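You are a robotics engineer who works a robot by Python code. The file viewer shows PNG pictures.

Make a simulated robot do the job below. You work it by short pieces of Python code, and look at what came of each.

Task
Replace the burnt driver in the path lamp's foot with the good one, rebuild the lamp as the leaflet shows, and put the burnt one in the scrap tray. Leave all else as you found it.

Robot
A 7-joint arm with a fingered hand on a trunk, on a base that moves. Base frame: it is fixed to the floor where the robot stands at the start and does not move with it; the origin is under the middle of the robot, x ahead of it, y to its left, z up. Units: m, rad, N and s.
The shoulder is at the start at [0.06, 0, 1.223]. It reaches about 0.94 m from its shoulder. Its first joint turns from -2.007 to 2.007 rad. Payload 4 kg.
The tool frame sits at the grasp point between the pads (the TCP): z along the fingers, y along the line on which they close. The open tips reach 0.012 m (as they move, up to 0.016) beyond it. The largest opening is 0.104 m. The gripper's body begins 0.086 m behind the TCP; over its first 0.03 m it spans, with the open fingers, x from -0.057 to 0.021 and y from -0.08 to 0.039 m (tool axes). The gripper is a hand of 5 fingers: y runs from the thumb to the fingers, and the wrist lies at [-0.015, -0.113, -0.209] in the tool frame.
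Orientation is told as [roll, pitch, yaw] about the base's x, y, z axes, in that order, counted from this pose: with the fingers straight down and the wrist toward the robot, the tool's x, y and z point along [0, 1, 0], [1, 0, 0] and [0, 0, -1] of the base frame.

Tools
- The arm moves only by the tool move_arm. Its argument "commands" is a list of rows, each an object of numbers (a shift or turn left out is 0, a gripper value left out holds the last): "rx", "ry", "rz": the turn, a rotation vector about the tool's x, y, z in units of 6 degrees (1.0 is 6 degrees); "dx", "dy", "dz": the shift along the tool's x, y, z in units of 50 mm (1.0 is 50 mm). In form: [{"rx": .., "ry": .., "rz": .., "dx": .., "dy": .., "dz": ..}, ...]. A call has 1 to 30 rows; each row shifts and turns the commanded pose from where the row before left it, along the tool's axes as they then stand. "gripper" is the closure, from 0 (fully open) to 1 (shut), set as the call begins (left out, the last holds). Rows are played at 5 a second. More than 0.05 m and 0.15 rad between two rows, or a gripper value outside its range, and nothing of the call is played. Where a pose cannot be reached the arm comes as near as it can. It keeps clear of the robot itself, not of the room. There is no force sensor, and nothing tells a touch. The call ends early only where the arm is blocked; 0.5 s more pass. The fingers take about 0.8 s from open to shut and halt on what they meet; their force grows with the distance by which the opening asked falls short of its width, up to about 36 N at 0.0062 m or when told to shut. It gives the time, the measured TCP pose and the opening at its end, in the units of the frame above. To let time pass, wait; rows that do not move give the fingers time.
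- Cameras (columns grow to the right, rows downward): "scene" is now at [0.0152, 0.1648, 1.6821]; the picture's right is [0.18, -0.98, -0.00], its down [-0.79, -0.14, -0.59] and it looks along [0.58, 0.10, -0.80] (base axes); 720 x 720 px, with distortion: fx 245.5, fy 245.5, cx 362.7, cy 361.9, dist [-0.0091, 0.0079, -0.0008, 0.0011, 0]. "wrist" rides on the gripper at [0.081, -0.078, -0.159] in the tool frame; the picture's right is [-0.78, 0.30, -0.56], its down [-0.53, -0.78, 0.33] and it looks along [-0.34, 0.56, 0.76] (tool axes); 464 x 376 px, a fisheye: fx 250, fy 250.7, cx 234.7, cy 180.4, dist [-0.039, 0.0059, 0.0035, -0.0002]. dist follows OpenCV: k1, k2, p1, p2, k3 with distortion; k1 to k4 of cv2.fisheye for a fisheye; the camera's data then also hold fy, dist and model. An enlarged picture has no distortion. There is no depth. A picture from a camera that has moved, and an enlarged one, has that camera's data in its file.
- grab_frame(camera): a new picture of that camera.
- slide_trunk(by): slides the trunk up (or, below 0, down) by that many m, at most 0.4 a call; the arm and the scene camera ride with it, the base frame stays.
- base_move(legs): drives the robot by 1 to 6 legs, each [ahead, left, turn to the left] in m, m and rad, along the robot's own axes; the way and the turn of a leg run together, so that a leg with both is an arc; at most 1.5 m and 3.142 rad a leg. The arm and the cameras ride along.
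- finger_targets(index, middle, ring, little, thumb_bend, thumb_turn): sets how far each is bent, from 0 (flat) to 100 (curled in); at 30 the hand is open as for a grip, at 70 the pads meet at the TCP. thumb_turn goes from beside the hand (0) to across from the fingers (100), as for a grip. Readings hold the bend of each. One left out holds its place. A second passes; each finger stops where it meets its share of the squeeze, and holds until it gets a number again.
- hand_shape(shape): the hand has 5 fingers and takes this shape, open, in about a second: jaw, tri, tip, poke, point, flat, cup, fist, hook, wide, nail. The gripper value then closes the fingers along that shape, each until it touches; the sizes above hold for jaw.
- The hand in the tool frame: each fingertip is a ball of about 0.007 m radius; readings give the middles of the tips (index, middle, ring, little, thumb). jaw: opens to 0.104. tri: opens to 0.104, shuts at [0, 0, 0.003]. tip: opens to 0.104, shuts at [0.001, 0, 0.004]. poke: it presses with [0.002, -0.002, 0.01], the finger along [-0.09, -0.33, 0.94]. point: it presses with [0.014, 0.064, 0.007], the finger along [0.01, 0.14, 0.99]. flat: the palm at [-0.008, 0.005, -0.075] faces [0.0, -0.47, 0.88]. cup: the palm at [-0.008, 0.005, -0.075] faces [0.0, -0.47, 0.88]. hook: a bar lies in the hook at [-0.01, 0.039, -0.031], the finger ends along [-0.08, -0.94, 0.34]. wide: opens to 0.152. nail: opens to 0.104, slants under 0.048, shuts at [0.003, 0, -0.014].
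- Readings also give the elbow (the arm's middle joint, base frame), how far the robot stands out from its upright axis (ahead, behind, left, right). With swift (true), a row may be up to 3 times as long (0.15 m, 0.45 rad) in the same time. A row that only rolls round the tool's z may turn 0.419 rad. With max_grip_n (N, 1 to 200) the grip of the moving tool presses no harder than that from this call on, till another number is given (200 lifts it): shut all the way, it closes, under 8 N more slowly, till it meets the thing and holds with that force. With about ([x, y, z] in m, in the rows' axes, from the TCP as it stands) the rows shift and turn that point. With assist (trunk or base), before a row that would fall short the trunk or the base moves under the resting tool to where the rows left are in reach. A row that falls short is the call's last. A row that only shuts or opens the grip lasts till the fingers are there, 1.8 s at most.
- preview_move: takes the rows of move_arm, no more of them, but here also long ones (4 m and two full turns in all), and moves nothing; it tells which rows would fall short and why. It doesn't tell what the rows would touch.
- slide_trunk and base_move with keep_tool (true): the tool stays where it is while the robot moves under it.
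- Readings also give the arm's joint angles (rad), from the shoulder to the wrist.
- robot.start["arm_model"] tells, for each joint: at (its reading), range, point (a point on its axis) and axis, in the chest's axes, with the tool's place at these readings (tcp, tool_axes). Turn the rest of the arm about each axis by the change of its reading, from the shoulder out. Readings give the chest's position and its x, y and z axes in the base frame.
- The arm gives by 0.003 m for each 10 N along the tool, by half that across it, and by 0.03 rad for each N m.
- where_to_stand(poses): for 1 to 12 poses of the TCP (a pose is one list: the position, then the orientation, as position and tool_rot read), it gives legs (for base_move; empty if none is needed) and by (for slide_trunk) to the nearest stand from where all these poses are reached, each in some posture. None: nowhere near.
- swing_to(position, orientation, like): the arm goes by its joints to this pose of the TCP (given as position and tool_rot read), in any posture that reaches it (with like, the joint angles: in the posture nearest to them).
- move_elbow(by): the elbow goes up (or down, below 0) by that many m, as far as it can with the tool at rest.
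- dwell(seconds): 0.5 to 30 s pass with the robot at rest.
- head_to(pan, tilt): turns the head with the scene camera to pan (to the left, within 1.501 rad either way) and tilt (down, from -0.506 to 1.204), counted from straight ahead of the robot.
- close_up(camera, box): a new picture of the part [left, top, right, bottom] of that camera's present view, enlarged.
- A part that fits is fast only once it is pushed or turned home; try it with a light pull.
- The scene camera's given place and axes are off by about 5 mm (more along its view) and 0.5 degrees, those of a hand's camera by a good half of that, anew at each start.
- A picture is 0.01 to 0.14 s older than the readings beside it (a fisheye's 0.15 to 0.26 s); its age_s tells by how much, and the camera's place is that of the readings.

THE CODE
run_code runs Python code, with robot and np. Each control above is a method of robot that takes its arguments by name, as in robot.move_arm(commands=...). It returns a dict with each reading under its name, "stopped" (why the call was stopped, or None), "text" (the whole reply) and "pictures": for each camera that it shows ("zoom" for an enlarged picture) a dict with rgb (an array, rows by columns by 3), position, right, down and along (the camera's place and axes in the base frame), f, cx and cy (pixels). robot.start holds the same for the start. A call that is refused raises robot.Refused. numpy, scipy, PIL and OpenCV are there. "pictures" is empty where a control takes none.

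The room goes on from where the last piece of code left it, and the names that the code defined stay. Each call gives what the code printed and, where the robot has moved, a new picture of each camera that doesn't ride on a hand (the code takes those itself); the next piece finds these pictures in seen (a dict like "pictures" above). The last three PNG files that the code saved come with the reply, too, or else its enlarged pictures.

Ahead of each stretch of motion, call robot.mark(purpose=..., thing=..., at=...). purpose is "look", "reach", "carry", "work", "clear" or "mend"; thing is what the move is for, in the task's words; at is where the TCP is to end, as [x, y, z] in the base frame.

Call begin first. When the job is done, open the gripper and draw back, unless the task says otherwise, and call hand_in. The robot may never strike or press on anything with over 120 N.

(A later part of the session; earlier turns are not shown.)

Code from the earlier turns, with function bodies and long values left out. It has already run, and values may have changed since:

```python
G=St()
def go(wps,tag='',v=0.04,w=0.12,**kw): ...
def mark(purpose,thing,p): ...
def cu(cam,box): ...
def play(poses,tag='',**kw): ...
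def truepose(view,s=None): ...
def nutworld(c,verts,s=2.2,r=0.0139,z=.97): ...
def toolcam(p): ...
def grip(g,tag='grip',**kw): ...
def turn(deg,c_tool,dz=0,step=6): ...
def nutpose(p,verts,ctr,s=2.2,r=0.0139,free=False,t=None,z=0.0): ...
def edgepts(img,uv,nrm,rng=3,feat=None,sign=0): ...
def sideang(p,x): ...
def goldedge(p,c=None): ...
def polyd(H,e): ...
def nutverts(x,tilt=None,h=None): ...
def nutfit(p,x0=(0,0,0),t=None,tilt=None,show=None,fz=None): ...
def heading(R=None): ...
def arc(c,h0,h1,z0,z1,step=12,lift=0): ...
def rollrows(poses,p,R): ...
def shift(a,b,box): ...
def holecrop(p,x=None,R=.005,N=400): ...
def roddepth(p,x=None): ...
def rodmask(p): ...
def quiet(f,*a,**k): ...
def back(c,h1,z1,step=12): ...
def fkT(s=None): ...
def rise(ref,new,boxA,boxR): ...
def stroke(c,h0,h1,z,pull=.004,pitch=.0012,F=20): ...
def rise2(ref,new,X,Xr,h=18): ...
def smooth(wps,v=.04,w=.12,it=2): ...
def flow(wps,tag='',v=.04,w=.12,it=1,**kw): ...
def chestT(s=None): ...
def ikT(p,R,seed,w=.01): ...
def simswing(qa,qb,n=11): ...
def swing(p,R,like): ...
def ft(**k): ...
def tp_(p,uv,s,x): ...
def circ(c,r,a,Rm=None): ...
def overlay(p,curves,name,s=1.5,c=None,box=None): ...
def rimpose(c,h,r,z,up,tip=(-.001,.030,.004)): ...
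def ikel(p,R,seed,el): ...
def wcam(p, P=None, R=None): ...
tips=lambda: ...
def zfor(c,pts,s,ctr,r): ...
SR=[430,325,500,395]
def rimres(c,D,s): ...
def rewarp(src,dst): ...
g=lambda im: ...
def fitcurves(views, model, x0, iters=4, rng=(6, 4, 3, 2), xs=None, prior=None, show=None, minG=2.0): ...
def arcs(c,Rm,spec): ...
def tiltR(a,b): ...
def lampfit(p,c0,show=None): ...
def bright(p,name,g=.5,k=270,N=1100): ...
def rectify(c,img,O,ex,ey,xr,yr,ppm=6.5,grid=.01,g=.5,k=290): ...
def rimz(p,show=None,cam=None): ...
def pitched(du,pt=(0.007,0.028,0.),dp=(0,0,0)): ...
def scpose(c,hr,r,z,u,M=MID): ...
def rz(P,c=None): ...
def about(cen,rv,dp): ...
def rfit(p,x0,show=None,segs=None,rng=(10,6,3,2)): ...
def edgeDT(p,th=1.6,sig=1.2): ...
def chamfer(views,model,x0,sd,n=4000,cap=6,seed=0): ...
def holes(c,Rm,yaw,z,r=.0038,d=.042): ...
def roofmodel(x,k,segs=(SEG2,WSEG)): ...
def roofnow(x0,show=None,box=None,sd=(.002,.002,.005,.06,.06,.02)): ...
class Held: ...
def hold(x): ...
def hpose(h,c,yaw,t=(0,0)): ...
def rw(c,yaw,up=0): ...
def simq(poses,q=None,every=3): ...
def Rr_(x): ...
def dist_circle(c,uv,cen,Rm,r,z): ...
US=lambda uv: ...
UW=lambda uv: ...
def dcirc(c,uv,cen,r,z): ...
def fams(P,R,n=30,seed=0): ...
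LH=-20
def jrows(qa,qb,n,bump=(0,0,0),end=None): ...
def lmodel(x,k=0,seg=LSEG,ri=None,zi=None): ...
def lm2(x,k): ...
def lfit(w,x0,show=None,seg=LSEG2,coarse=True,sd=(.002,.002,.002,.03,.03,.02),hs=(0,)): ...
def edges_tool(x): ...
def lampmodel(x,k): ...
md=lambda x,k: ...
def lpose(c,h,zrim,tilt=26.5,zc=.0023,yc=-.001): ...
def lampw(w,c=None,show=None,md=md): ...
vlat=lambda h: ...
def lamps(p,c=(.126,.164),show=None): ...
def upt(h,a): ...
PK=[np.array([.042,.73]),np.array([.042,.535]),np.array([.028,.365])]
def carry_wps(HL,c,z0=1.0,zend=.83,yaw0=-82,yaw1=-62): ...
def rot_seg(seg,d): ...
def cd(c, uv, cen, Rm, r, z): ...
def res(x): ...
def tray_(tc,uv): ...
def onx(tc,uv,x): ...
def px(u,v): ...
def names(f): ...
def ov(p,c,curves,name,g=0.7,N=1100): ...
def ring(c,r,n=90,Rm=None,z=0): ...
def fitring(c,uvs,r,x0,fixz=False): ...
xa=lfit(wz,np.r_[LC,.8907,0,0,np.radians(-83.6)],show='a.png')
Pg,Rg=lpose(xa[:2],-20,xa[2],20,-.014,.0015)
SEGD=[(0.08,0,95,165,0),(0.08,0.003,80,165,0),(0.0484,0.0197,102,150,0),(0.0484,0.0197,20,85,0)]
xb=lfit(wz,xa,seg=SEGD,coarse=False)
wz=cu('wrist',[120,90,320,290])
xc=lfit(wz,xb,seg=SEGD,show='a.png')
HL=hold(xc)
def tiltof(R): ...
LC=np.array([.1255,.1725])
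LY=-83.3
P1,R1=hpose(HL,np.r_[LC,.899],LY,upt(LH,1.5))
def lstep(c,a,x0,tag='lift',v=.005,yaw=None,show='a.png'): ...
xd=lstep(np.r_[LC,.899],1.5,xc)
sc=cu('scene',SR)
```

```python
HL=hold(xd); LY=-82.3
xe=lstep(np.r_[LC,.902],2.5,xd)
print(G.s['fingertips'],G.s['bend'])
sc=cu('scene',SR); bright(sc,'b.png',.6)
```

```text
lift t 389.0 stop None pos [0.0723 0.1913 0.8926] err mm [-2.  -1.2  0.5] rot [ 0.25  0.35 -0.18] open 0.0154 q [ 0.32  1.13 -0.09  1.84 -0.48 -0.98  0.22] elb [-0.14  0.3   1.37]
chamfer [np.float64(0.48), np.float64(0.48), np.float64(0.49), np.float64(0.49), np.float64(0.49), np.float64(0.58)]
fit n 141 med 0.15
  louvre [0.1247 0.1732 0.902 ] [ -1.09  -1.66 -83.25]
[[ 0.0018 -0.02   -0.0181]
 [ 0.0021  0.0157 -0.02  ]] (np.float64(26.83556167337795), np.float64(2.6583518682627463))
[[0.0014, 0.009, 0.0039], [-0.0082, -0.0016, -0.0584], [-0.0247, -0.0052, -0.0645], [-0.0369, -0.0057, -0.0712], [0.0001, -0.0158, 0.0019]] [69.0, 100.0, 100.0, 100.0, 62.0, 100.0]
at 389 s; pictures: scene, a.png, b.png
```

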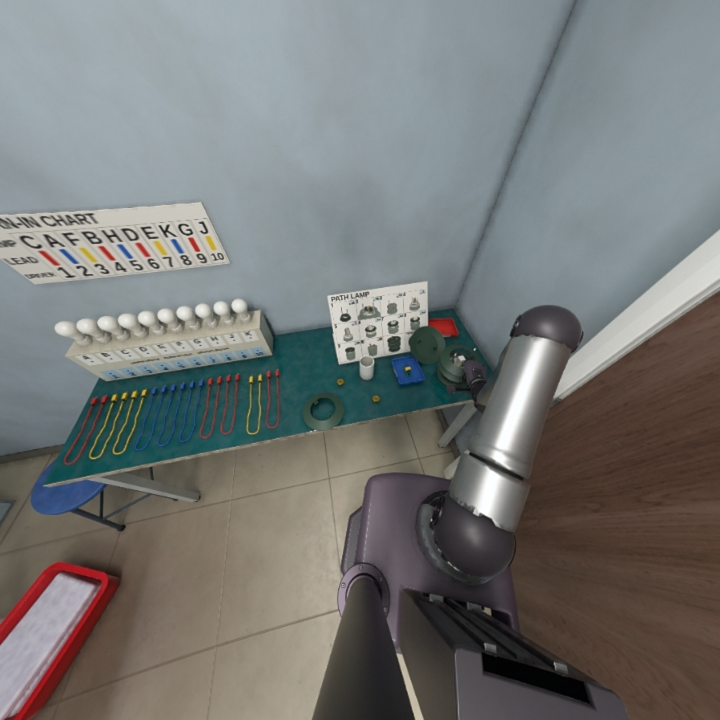

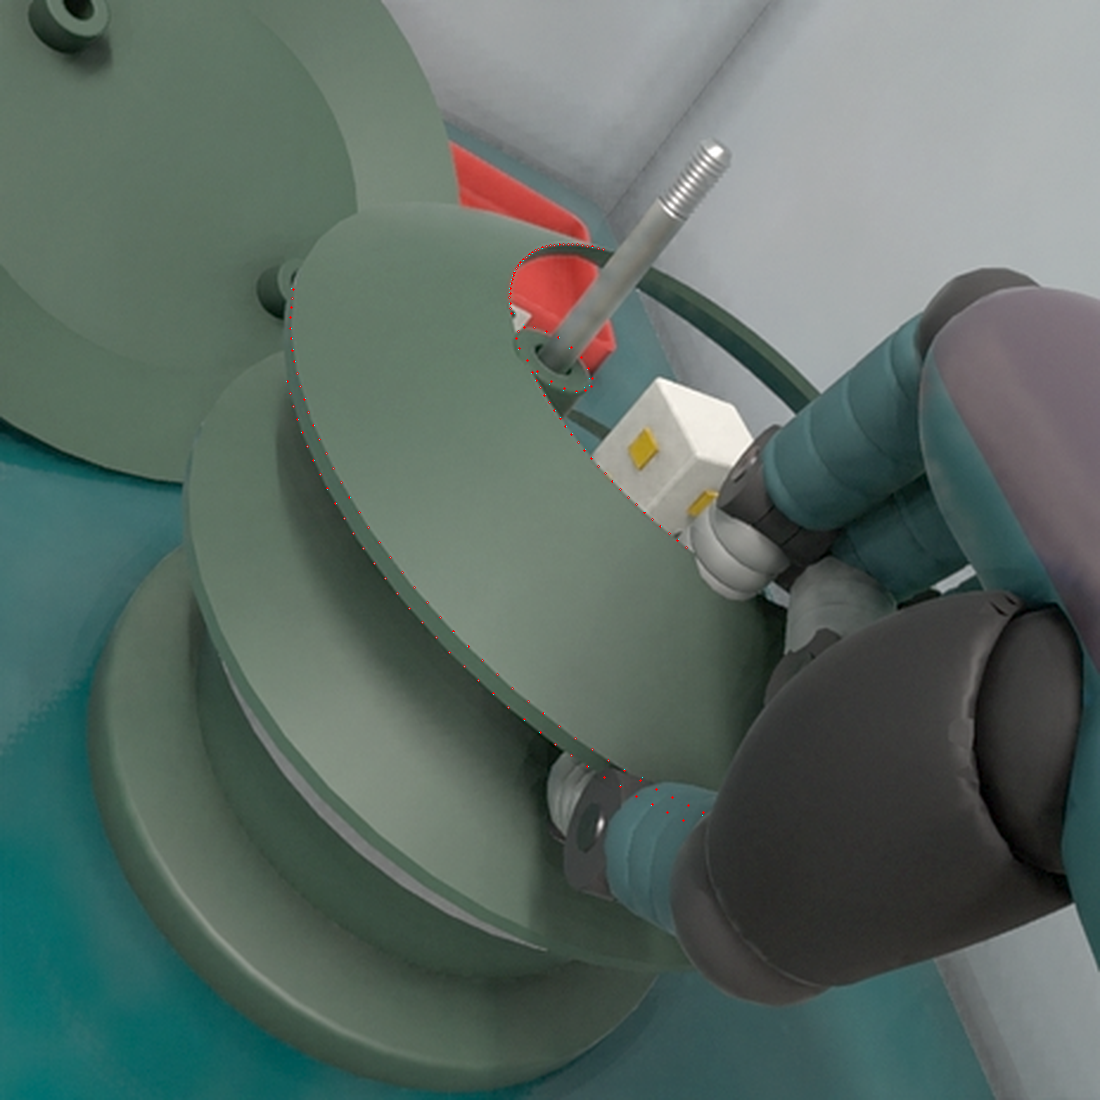

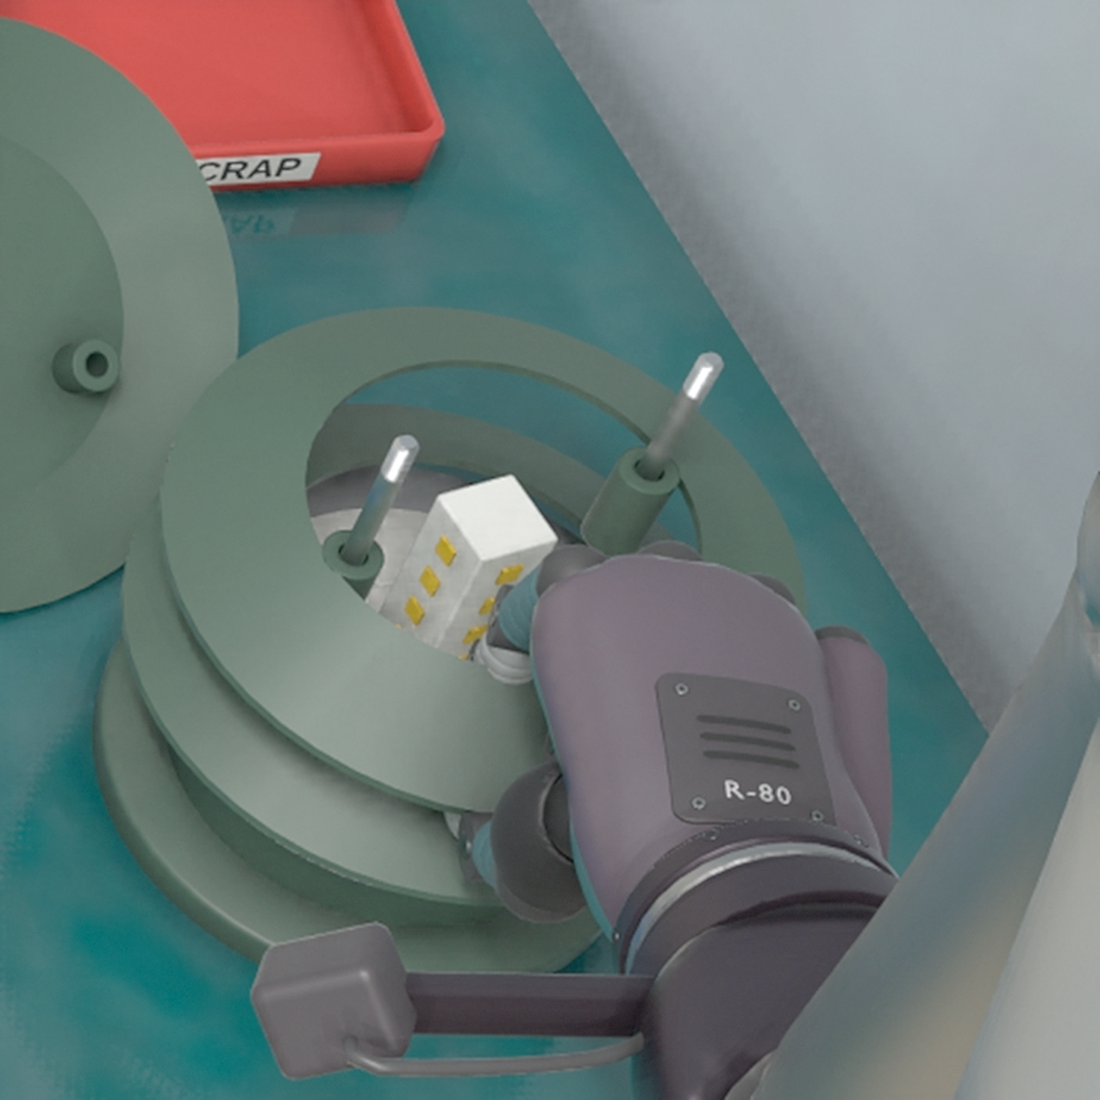

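```python
HL=hold(xe); LY=-83.0
xf=lstep(np.r_[LC,.930],0.5,xe,v=.01)
ok=abs(xf[2]-.930)<.003 and np.degrees(np.hypot(xf[3],xf[4]))<2
sc=cu('scene',SR); print(lamps(sc,(.1314,.1662)))
if ok:
    xf=lstep(np.r_[LC,.962],0.5,xe,v=.01)
    sc=cu('scene',SR)
bright(sc,'b.png',.6)
```

```text
lift t 390.3 stop None pos [0.0727 0.1912 0.9216] err mm [-2.2 -0.6  0.2] rot [ 0.16  0.5  -0.19] open 0.0162 q [ 0.32  1.03 -0.09  1.88 -0.52 -0.91  0.26] elb [-0.16  0.31  1.4 ]
chamfer [np.float64(0.57), np.float64(0.57), np.float64(0.65), np.float64(0.65), np.float64(0.65), np.float64(0.74)]
fit n 141 med 0.18
  louvre [0.1256 0.1727 0.9317] [ -0.1   -1.38 -82.86]
[[ 0.0024 -0.0197 -0.0186]
 [ 0.0024  0.0159 -0.0209]] (np.float64(25.38971630957177), np.float64(3.09293892733909))
fit n 91 med 0.37
  lamp(scene) [0.1365 0.162  0.797 ] [-2.4  -2.45]
[ 0.1365  0.162   0.797  -0.042  -0.0427]
lift t 392.1 stop None pos [0.0741 0.1898 0.9536] err mm [-0.7 -2.   0.2] rot [0.15 0.2  0.03] open 0.0153 q [ 0.33  0.94 -0.09  1.91 -0.56 -0.86  0.3 ] elb [-0.17  0.32  1.43]
chamfer [np.float64(0.58), np.float64(0.58), np.float64(0.59), np.float64(0.68), np.float64(0.69), np.float64(0.79)]
fit n 133 med 0.15
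  louvre [0.1259 0.1733 0.9658] [ -2.17  -2.14 -82.7 ]
[[ 0.003  -0.0196 -0.0185]
 [ 0.0035  0.016  -0.0217]] (np.float64(25.38971630957177), np.float64(3.092938927339081))
at 392 s; pictures: scene, a.png, b.png
```

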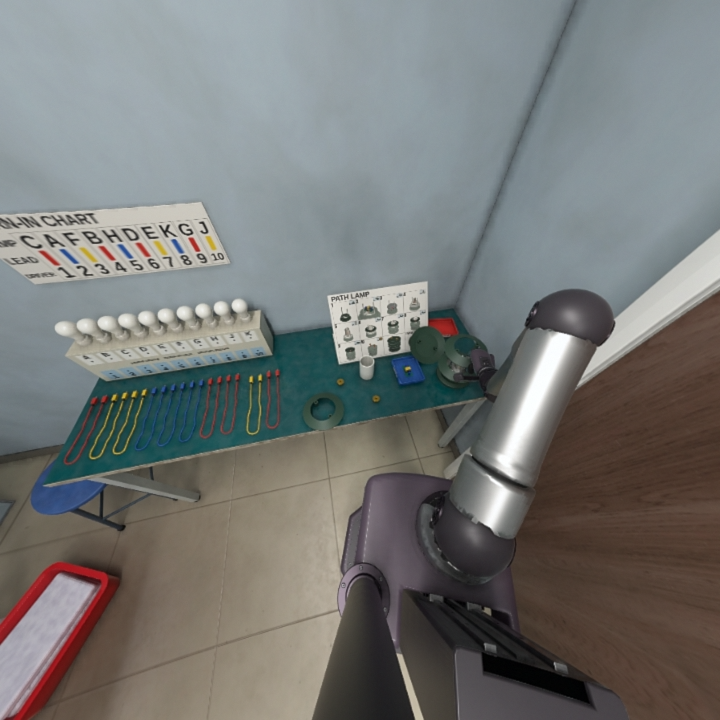

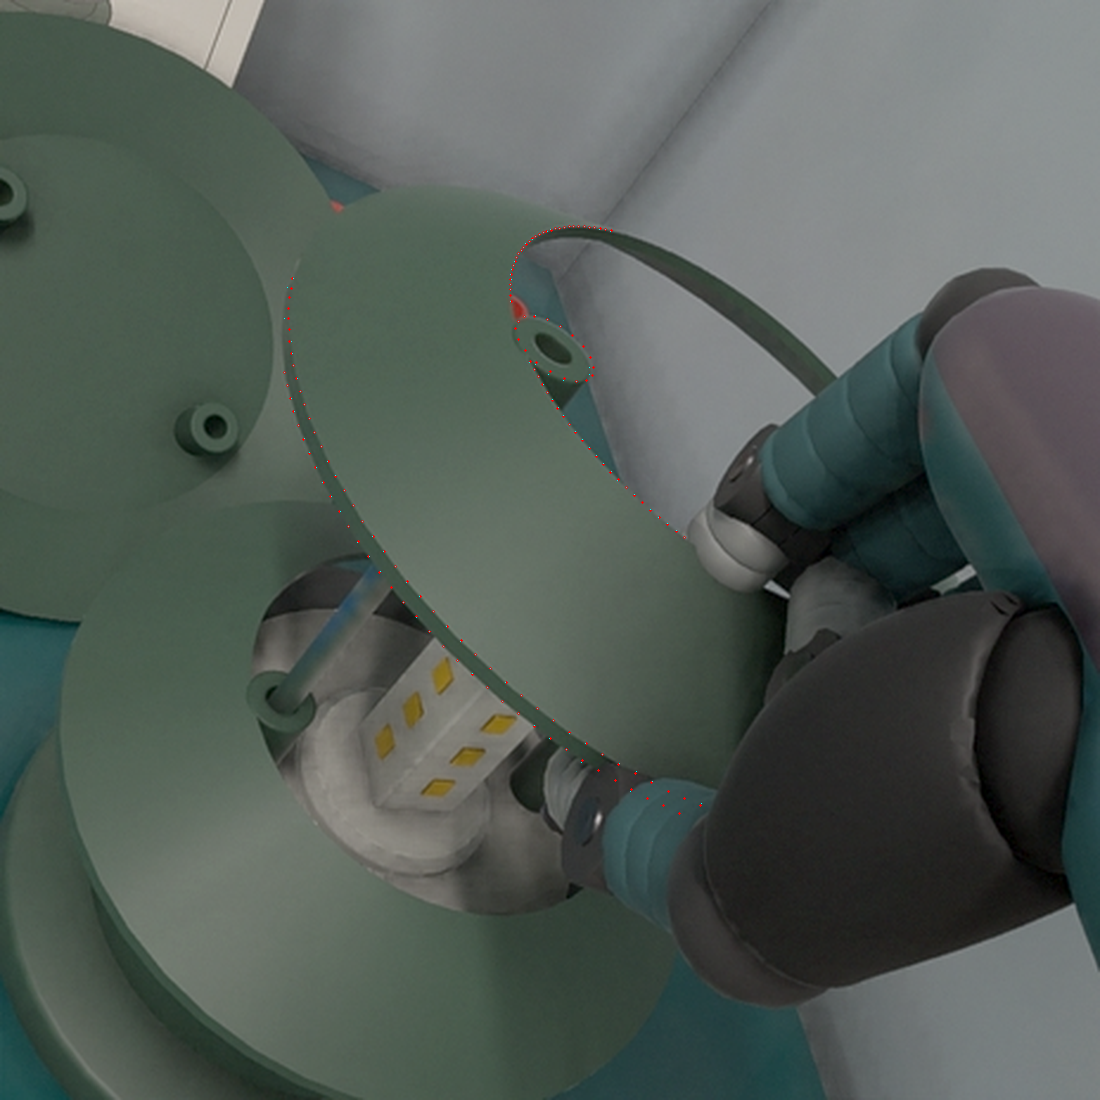

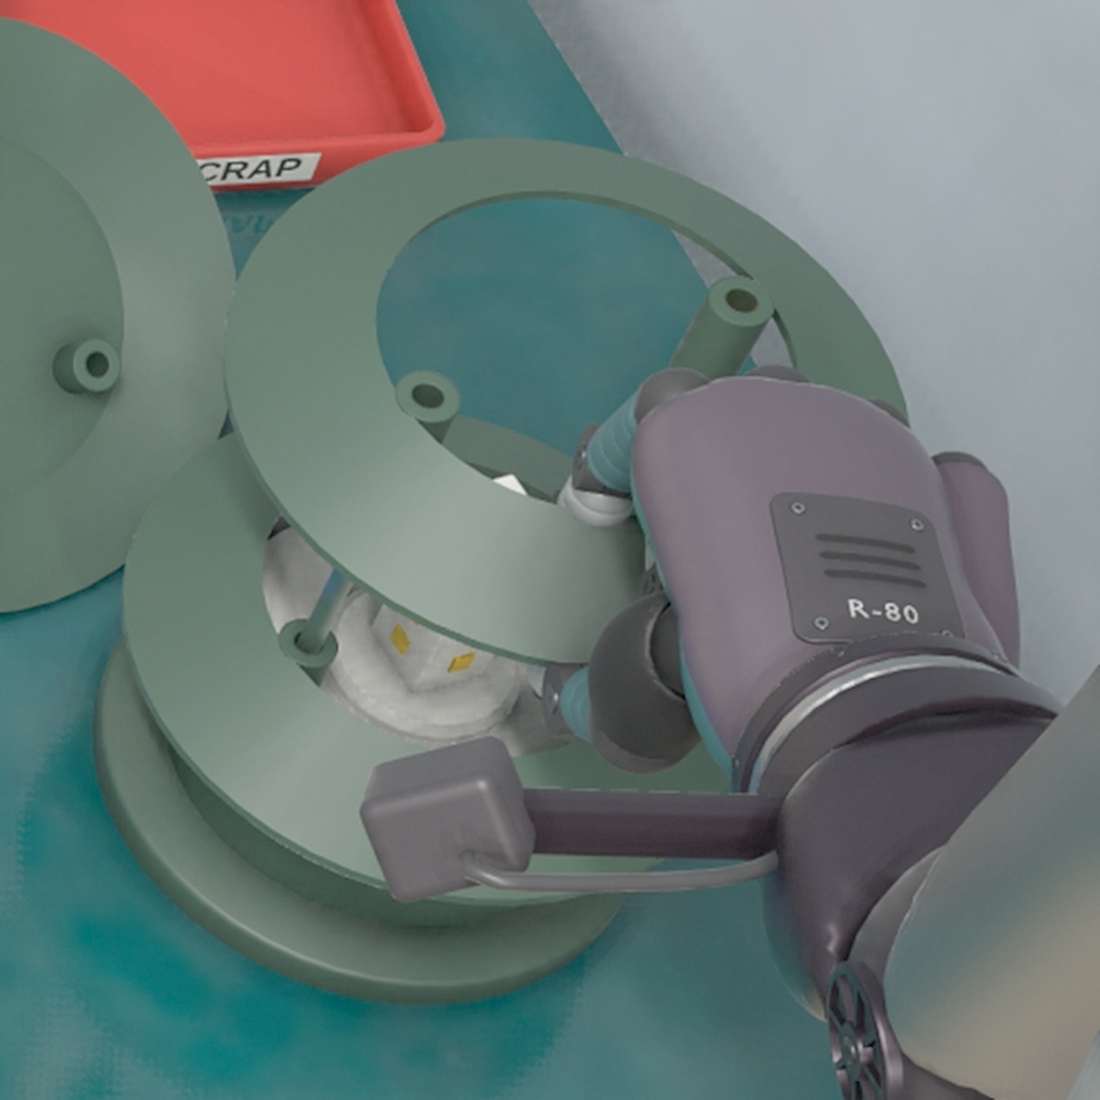

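```python
HL=hold(xf)
xg=lstep(np.r_[LC,.998],0.0,xf,v=.015)
sc=cu('scene',[430,305,520,395]);bright(sc,'b.png',.6)
print(G.s['fingertips'],G.s['bend'])
```

```text
lift t 393.3 stop None pos [0.0734 0.1913 0.9859] err mm [-0.8 -0.3 -2.4] rot [-0.08  0.17 -0.2 ] open 0.0157 q [ 0.34  0.83 -0.07  1.93 -0.63 -0.74  0.39] elb [-0.19  0.34  1.46]
chamfer [np.float64(1.11), np.float64(1.14), np.float64(1.16), np.float64(1.21), np.float64(1.27), np.float64(1.49)]
fit n 115 med 0.44
  louvre [0.1162 0.1797 1.002 ] [  7.21   1.54 -88.01]
[[ 0.0076 -0.0261 -0.0315]
 [ 0.006   0.0096 -0.0323]] (np.float64(22.585277791164454), np.float64(4.376087237890026))
[[0.0024, 0.0062, 0.0022], [-0.0082, -0.0016, -0.0584], [-0.0247, -0.0052, -0.0645], [-0.0369, -0.0057, -0.0712], [0.0014, -0.0137, 0.001]] [71.0, 100.0, 100.0, 100.0, 62.0, 100.0]
at 393 s; pictures: scene, a.png, b.png
```

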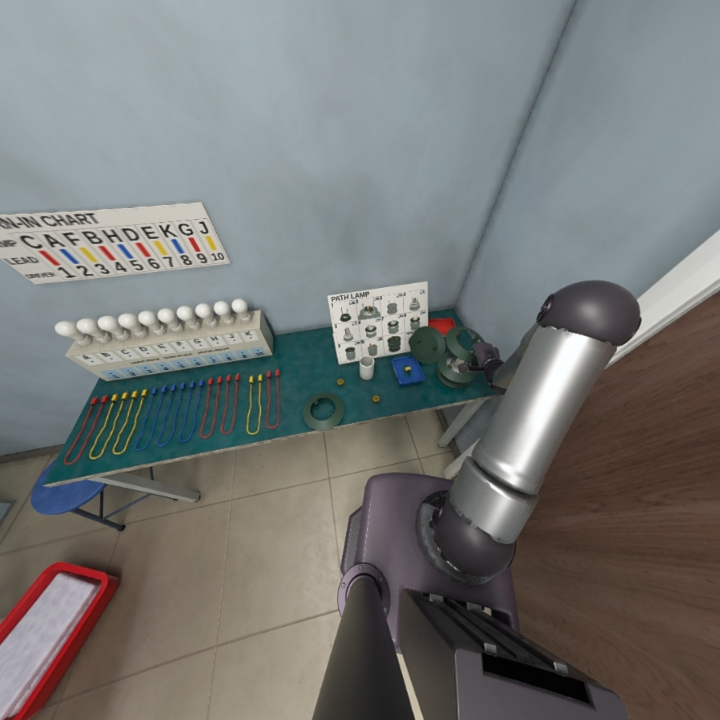

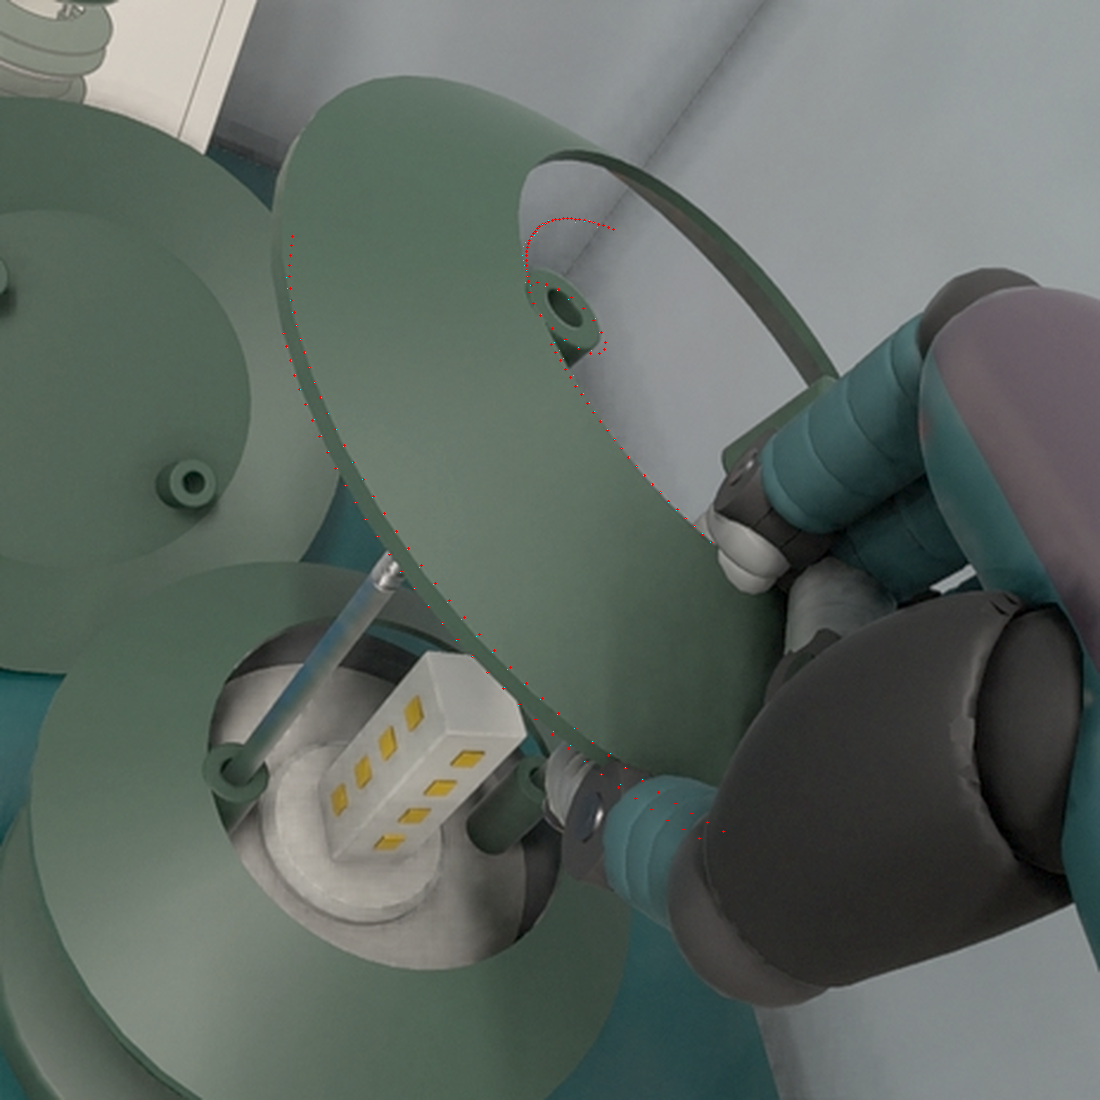

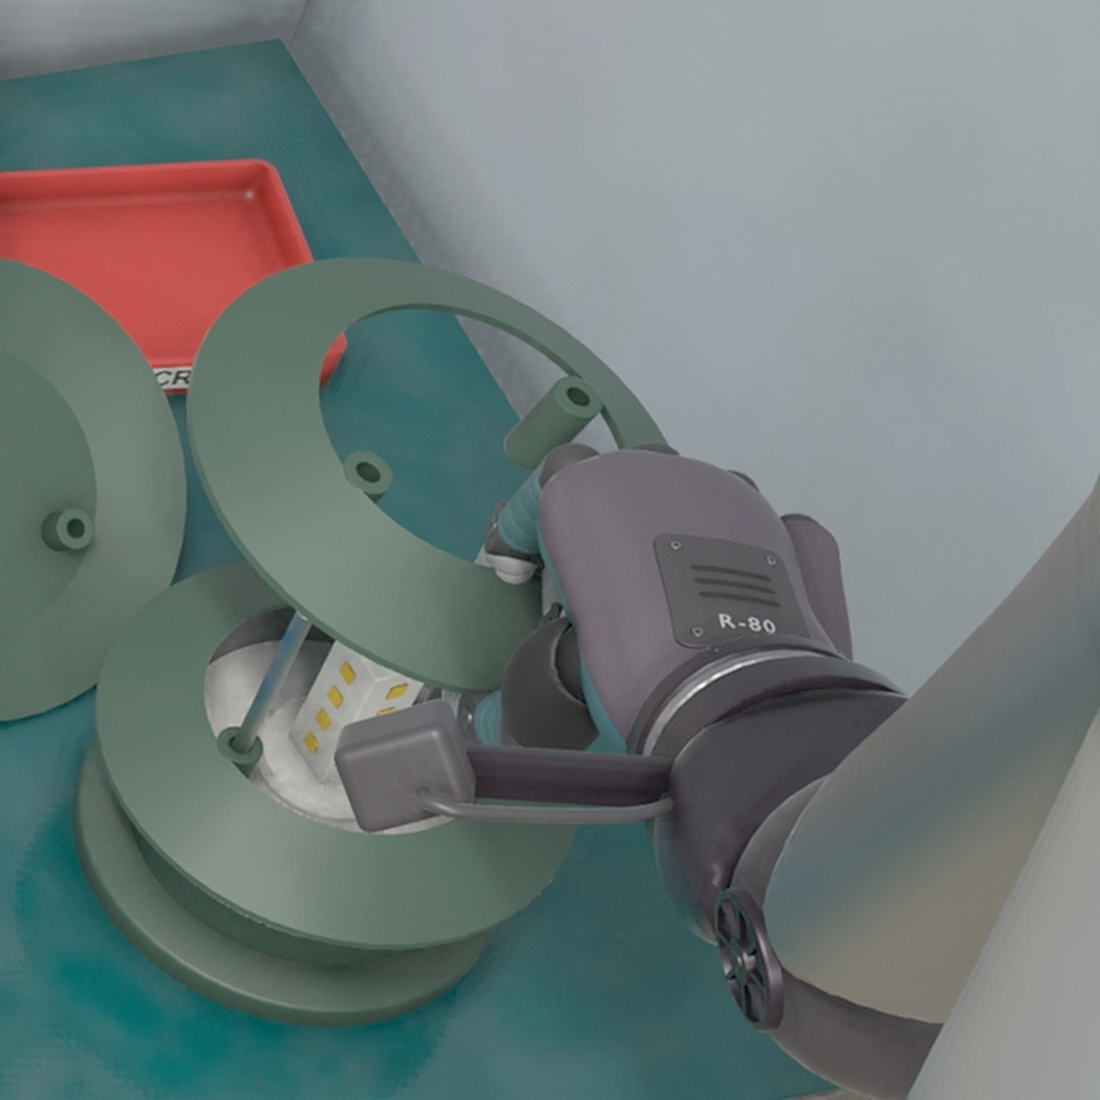

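```python
w1=wz
w2=cu('wrist',[120,90,320,290])
d=np.abs(w1['rgb'].astype(float)-w2['rgb']).mean(2); print(d.mean(),(d>20).mean())
xg=lfit(w2,np.r_[.12,.18,1.008,.1,-.15,np.radians(-80)],seg=SEGD,show='a.png',sd=(.004,.004,.004,.08,.08,.08)); print(edges_tool(xg))
```

```text
20.390707057570353 0.37471202437574314
chamfer [np.float64(0.47), np.float64(0.47), np.float64(0.64), np.float64(1.13), np.float64(1.16), np.float64(1.4)]
fit n 134 med 0.15
  louvre [0.1285 0.1827 1.0051] [  7.97  -6.83 -82.49]
[[ 0.0149 -0.0195 -0.0203]
 [ 0.0146 -0.0185 -0.0231]
 [ 0.0122  0.0157 -0.0256]
 [ 0.0119  0.0167 -0.0284]]
at 393 s; pictures: a.png
```

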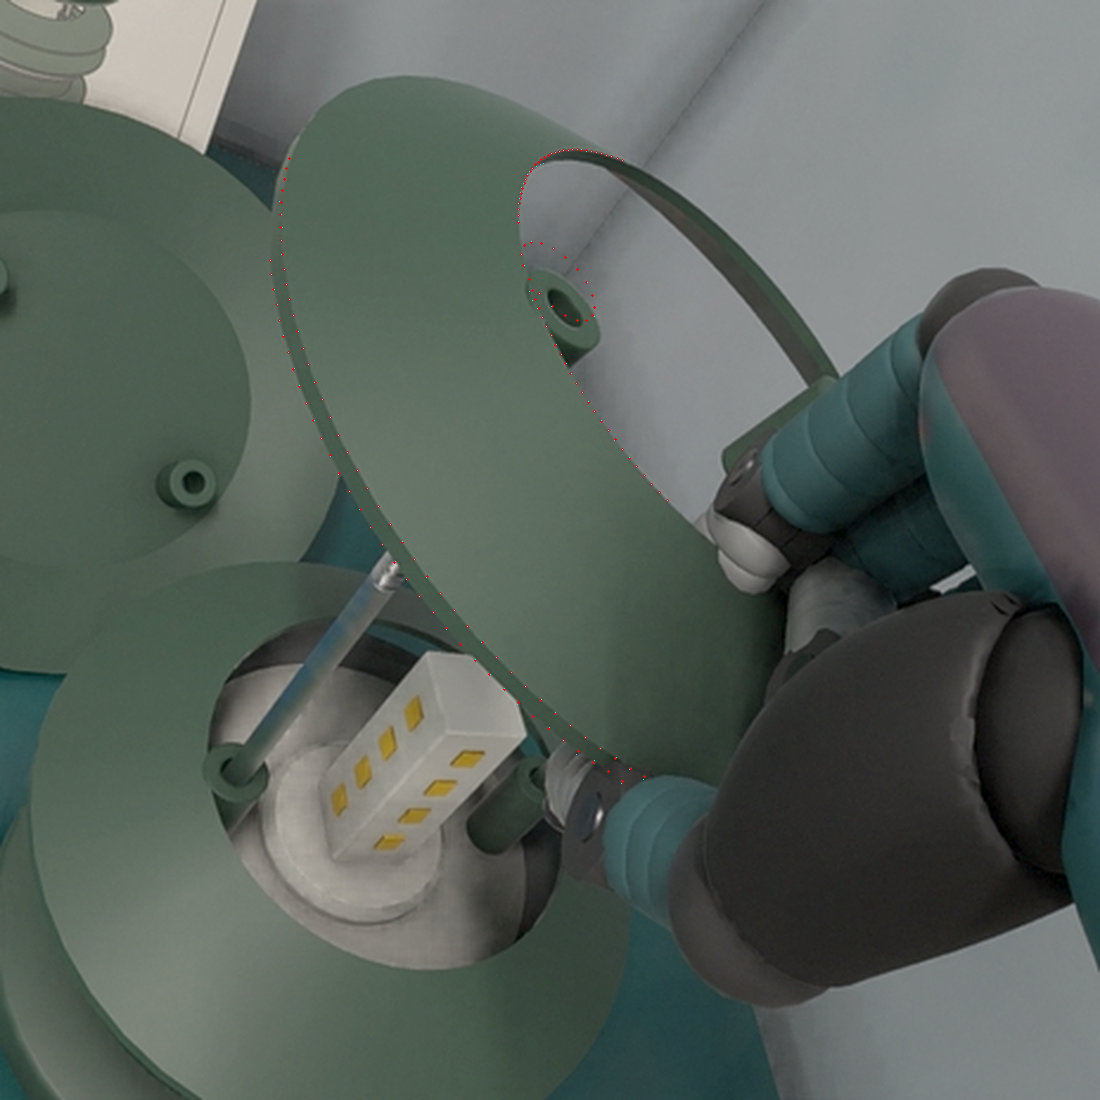

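```python
xg[5]=np.radians(-76); HL=hold(xg)
def lsee(x0,show='a.png',sd=(.003,.003,.003,.06,.06,.08)):
    global wz
    wz=cu('wrist',[120,80,330,290])
    x=lfit(wz,x0,seg=SEGD,show=show,sd=sd); print(np.round(edges_tool(x),4)[[0,2]].tolist(),np.round(tiltof(G.R),1),G.s['bend'])
    return x
def lpred(H):
    c=G.p+G.R@H.c; R=G.R@H.R
    from scipy.spatial.transform import Rotation as Rt_
    n=R[:,2]; ax=np.cross([0,0,1],n); s_=np.linalg.norm(ax); rv=ax/max(s_,1e-9)*np.arcsin(min(s_,1))
    Rzz=Rt_.from_rotvec(-rv).as_matrix()@R
    return np.r_[c,rv[:2],np.arctan2(Rzz[1,0],Rzz[0,0])]
print(np.round(lpred(HL),4),np.round(xg,4))
wps=[hpose(HL,[.115,.26,1.01],-72,(4,-3)),hpose(HL,[.085,.37,.97],-66,(0,0))]
print([ (np.round(p,3),np.round(tiltof(R),1)) for p,R in wps])
ps=smooth(wps,.03,.06)
s=play(ps,'carry')
xh=lsee(lpred(HL))
sc=cu('scene',[370,320,480,430]);bright(sc,'b.png',.6)
```

```text
[ 0.1285  0.1827  1.0051  0.1391 -0.1192 -1.3265] [ 0.1285  0.1827  1.0051  0.1391 -0.1192 -1.3265]
[(array([0.059, 0.264, 0.996]), array([20.8, -0.8])), (array([0.029, 0.367, 0.959]), array([19. , -5.5]))]
carry t 395.6 stop None pos [0.0259 0.3687 0.9576] err mm [-2.7  1.6 -1.1] rot [-0.01  0.06 -0.04] open 0.0153 q [-0.07  0.8  -0.1   2.31 -0.18 -0.96 -0.03] elb [-0.15  0.43  1.47]
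chamfer [np.float64(0.45), np.float64(0.46), np.float64(0.56), np.float64(0.6), np.float64(0.72), np.float64(0.79)]
fit n 135 med 0.23
  louvre [0.0856 0.372  0.9707] [  1.87  -0.71 -63.88]
[[0.0117, -0.0194, -0.0201], [0.0106, 0.0158, -0.0257]] [19.  -5.5] [71.0, 100.0, 100.0, 100.0, 62.0, 100.0]
at 396 s; pictures: scene, a.png, b.png
```

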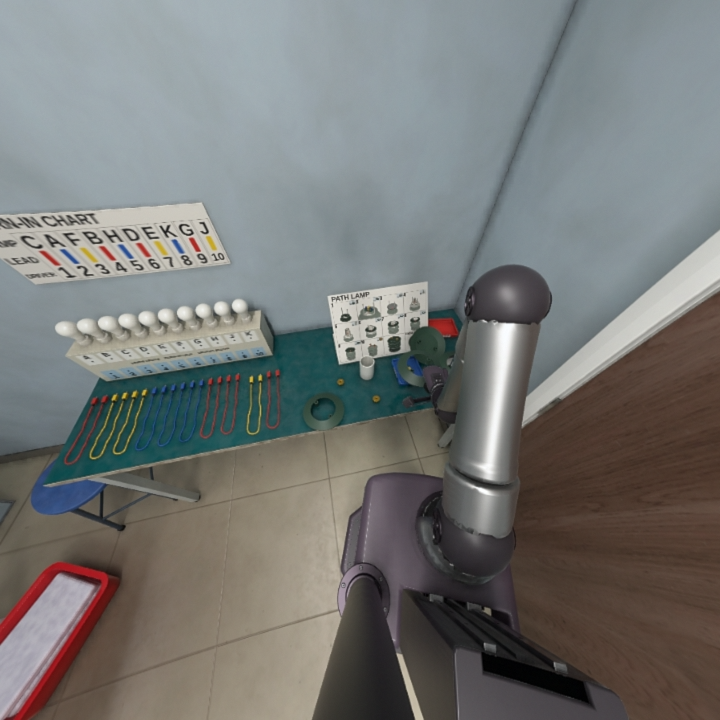

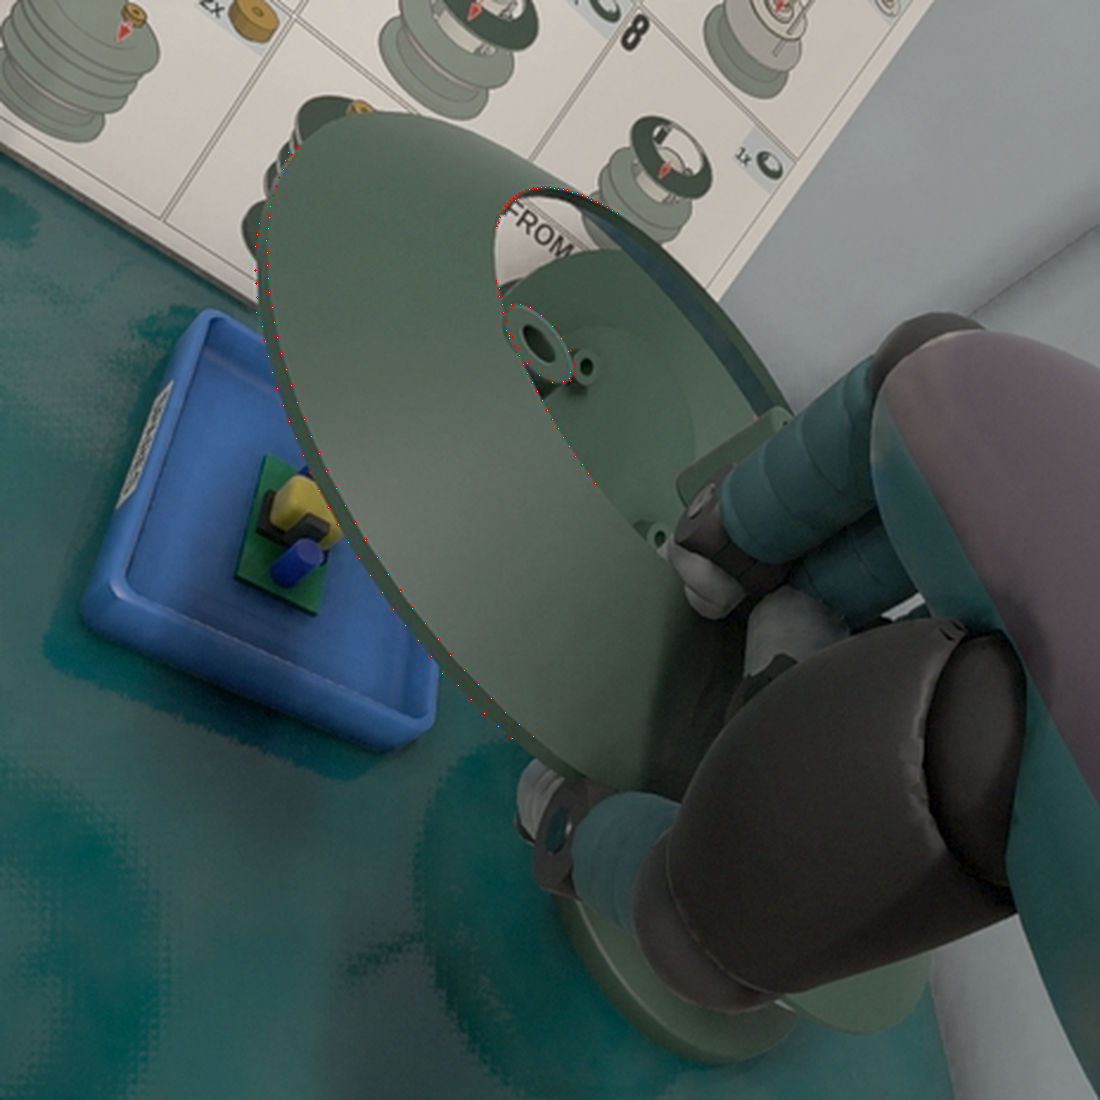

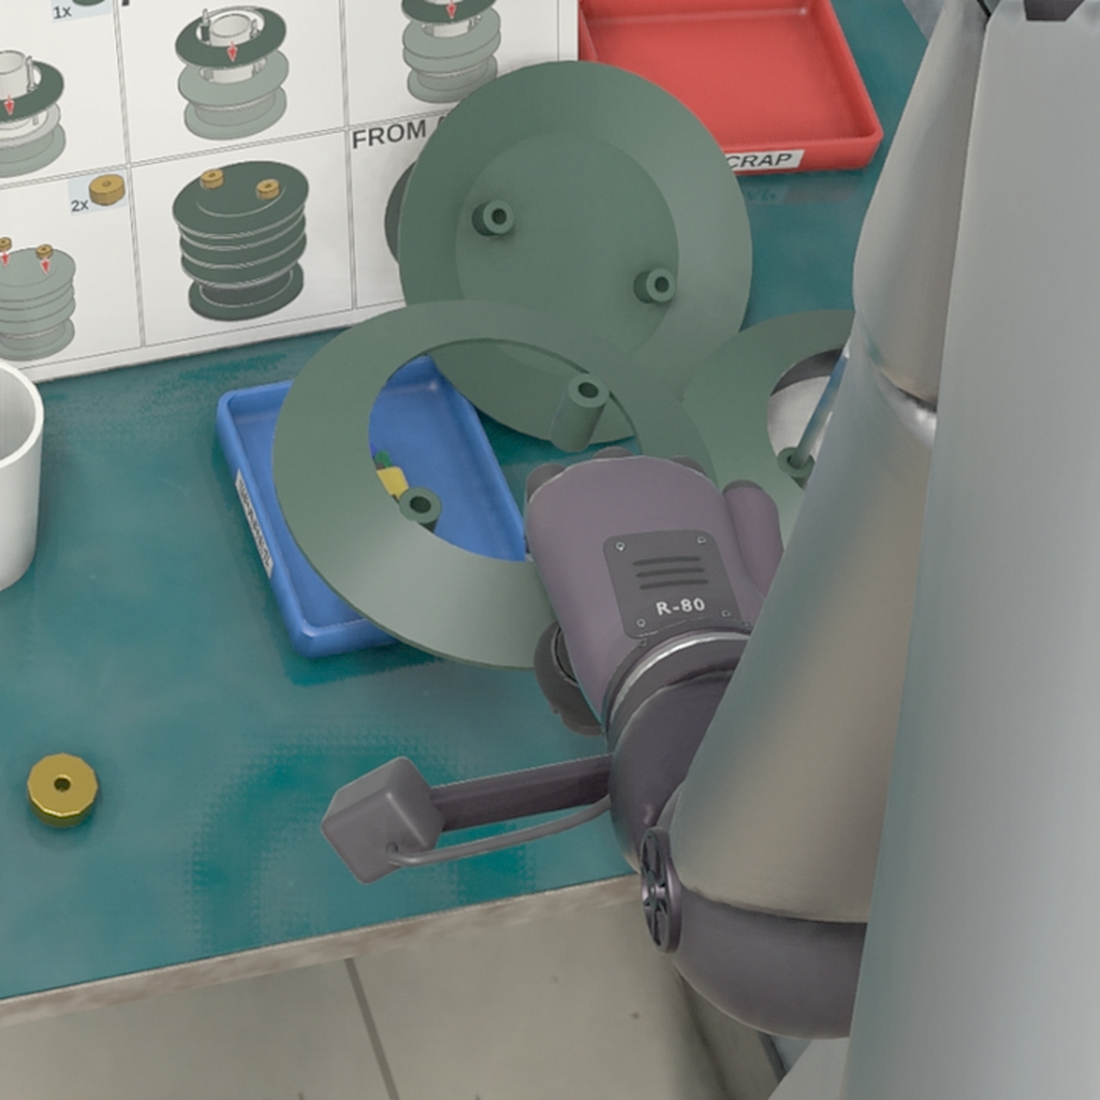

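```python
HL=hold(xh); HL2=HL
PK[1]=np.array([.037,.535])
Pe,Re=hpose(HL,np.r_[PK[1],.815],-64,upt(0,-5))
tp=np.array(G.s['fingertips']); print(np.round(Pe+tp@Re.T,4),tiltof(Re),np.degrees(np.arctan2(Re[1,1],Re[0,1])))
wps=[hpose(HL,[.055,.49,.91],-64,(0,0)),hpose(HL,np.r_[PK[1],.86],-64,upt(0,-3)),hpose(HL,np.r_[PK[1],.828],-64,upt(0,-5))]
ps=smooth(wps,.03,.06); simq(ps,every=5)
s=play(ps,'carry')
xi=lsee(lpred(HL))
sc=cu('scene',[335,355,425,445]);bright(sc,'b.png',.6)
```

```text
[[-0.014   0.5309  0.8079]
 [-0.0361  0.5327  0.8658]
 [-0.0437  0.5183  0.8732]
 [-0.0478  0.5077  0.8813]
 [-0.0336  0.533   0.8045]] (np.float64(13.657214098218754), np.float64(-8.397981643087679)) -8.215870965724143
0 [0.024 0.385 0.95 ] [-0.11  0.82 -0.08  2.33 -0.11 -1.   -0.05] 0.0 elb [-0.14  0.44  1.46] wr [-0.15  0.42  1.11]
5 [-0.009  0.5    0.881] [-0.41  1.11  0.11  2.33  0.37 -1.27 -0.15] 0.0 elb [-0.07  0.52  1.38] wr [-0.18  0.54  1.05]
8 [-0.021  0.53   0.822] [-0.48  1.28  0.15  2.21  0.45 -1.27 -0.17] 0.0 elb [-0.05  0.54  1.32] wr [-0.18  0.57  1.  ]
carry t 398.8 stop None pos [-0.0229  0.5289  0.8198] err mm [-2.1 -1.  -2.1] rot [-0.05  0.09 -0.06] open 0.0165 q [-0.47  1.29  0.15  2.21  0.44 -1.28 -0.16] elb [-0.06  0.54  1.32]
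chamfer [np.float64(0.31), np.float64(0.37), np.float64(0.38), np.float64(0.43), np.float64(0.5), np.float64(0.53)]
fit n 151 med 0.16
  louvre [0.0377 0.5373 0.8292] [  2.95   4.73 -62.59]
[[0.0124, -0.0187, -0.0215], [0.011, 0.0166, -0.027]] [13.7 -8.4] [71.0, 100.0, 100.0, 100.0, 62.0, 100.0]
at 399 s; pictures: scene, a.png, b.png
```

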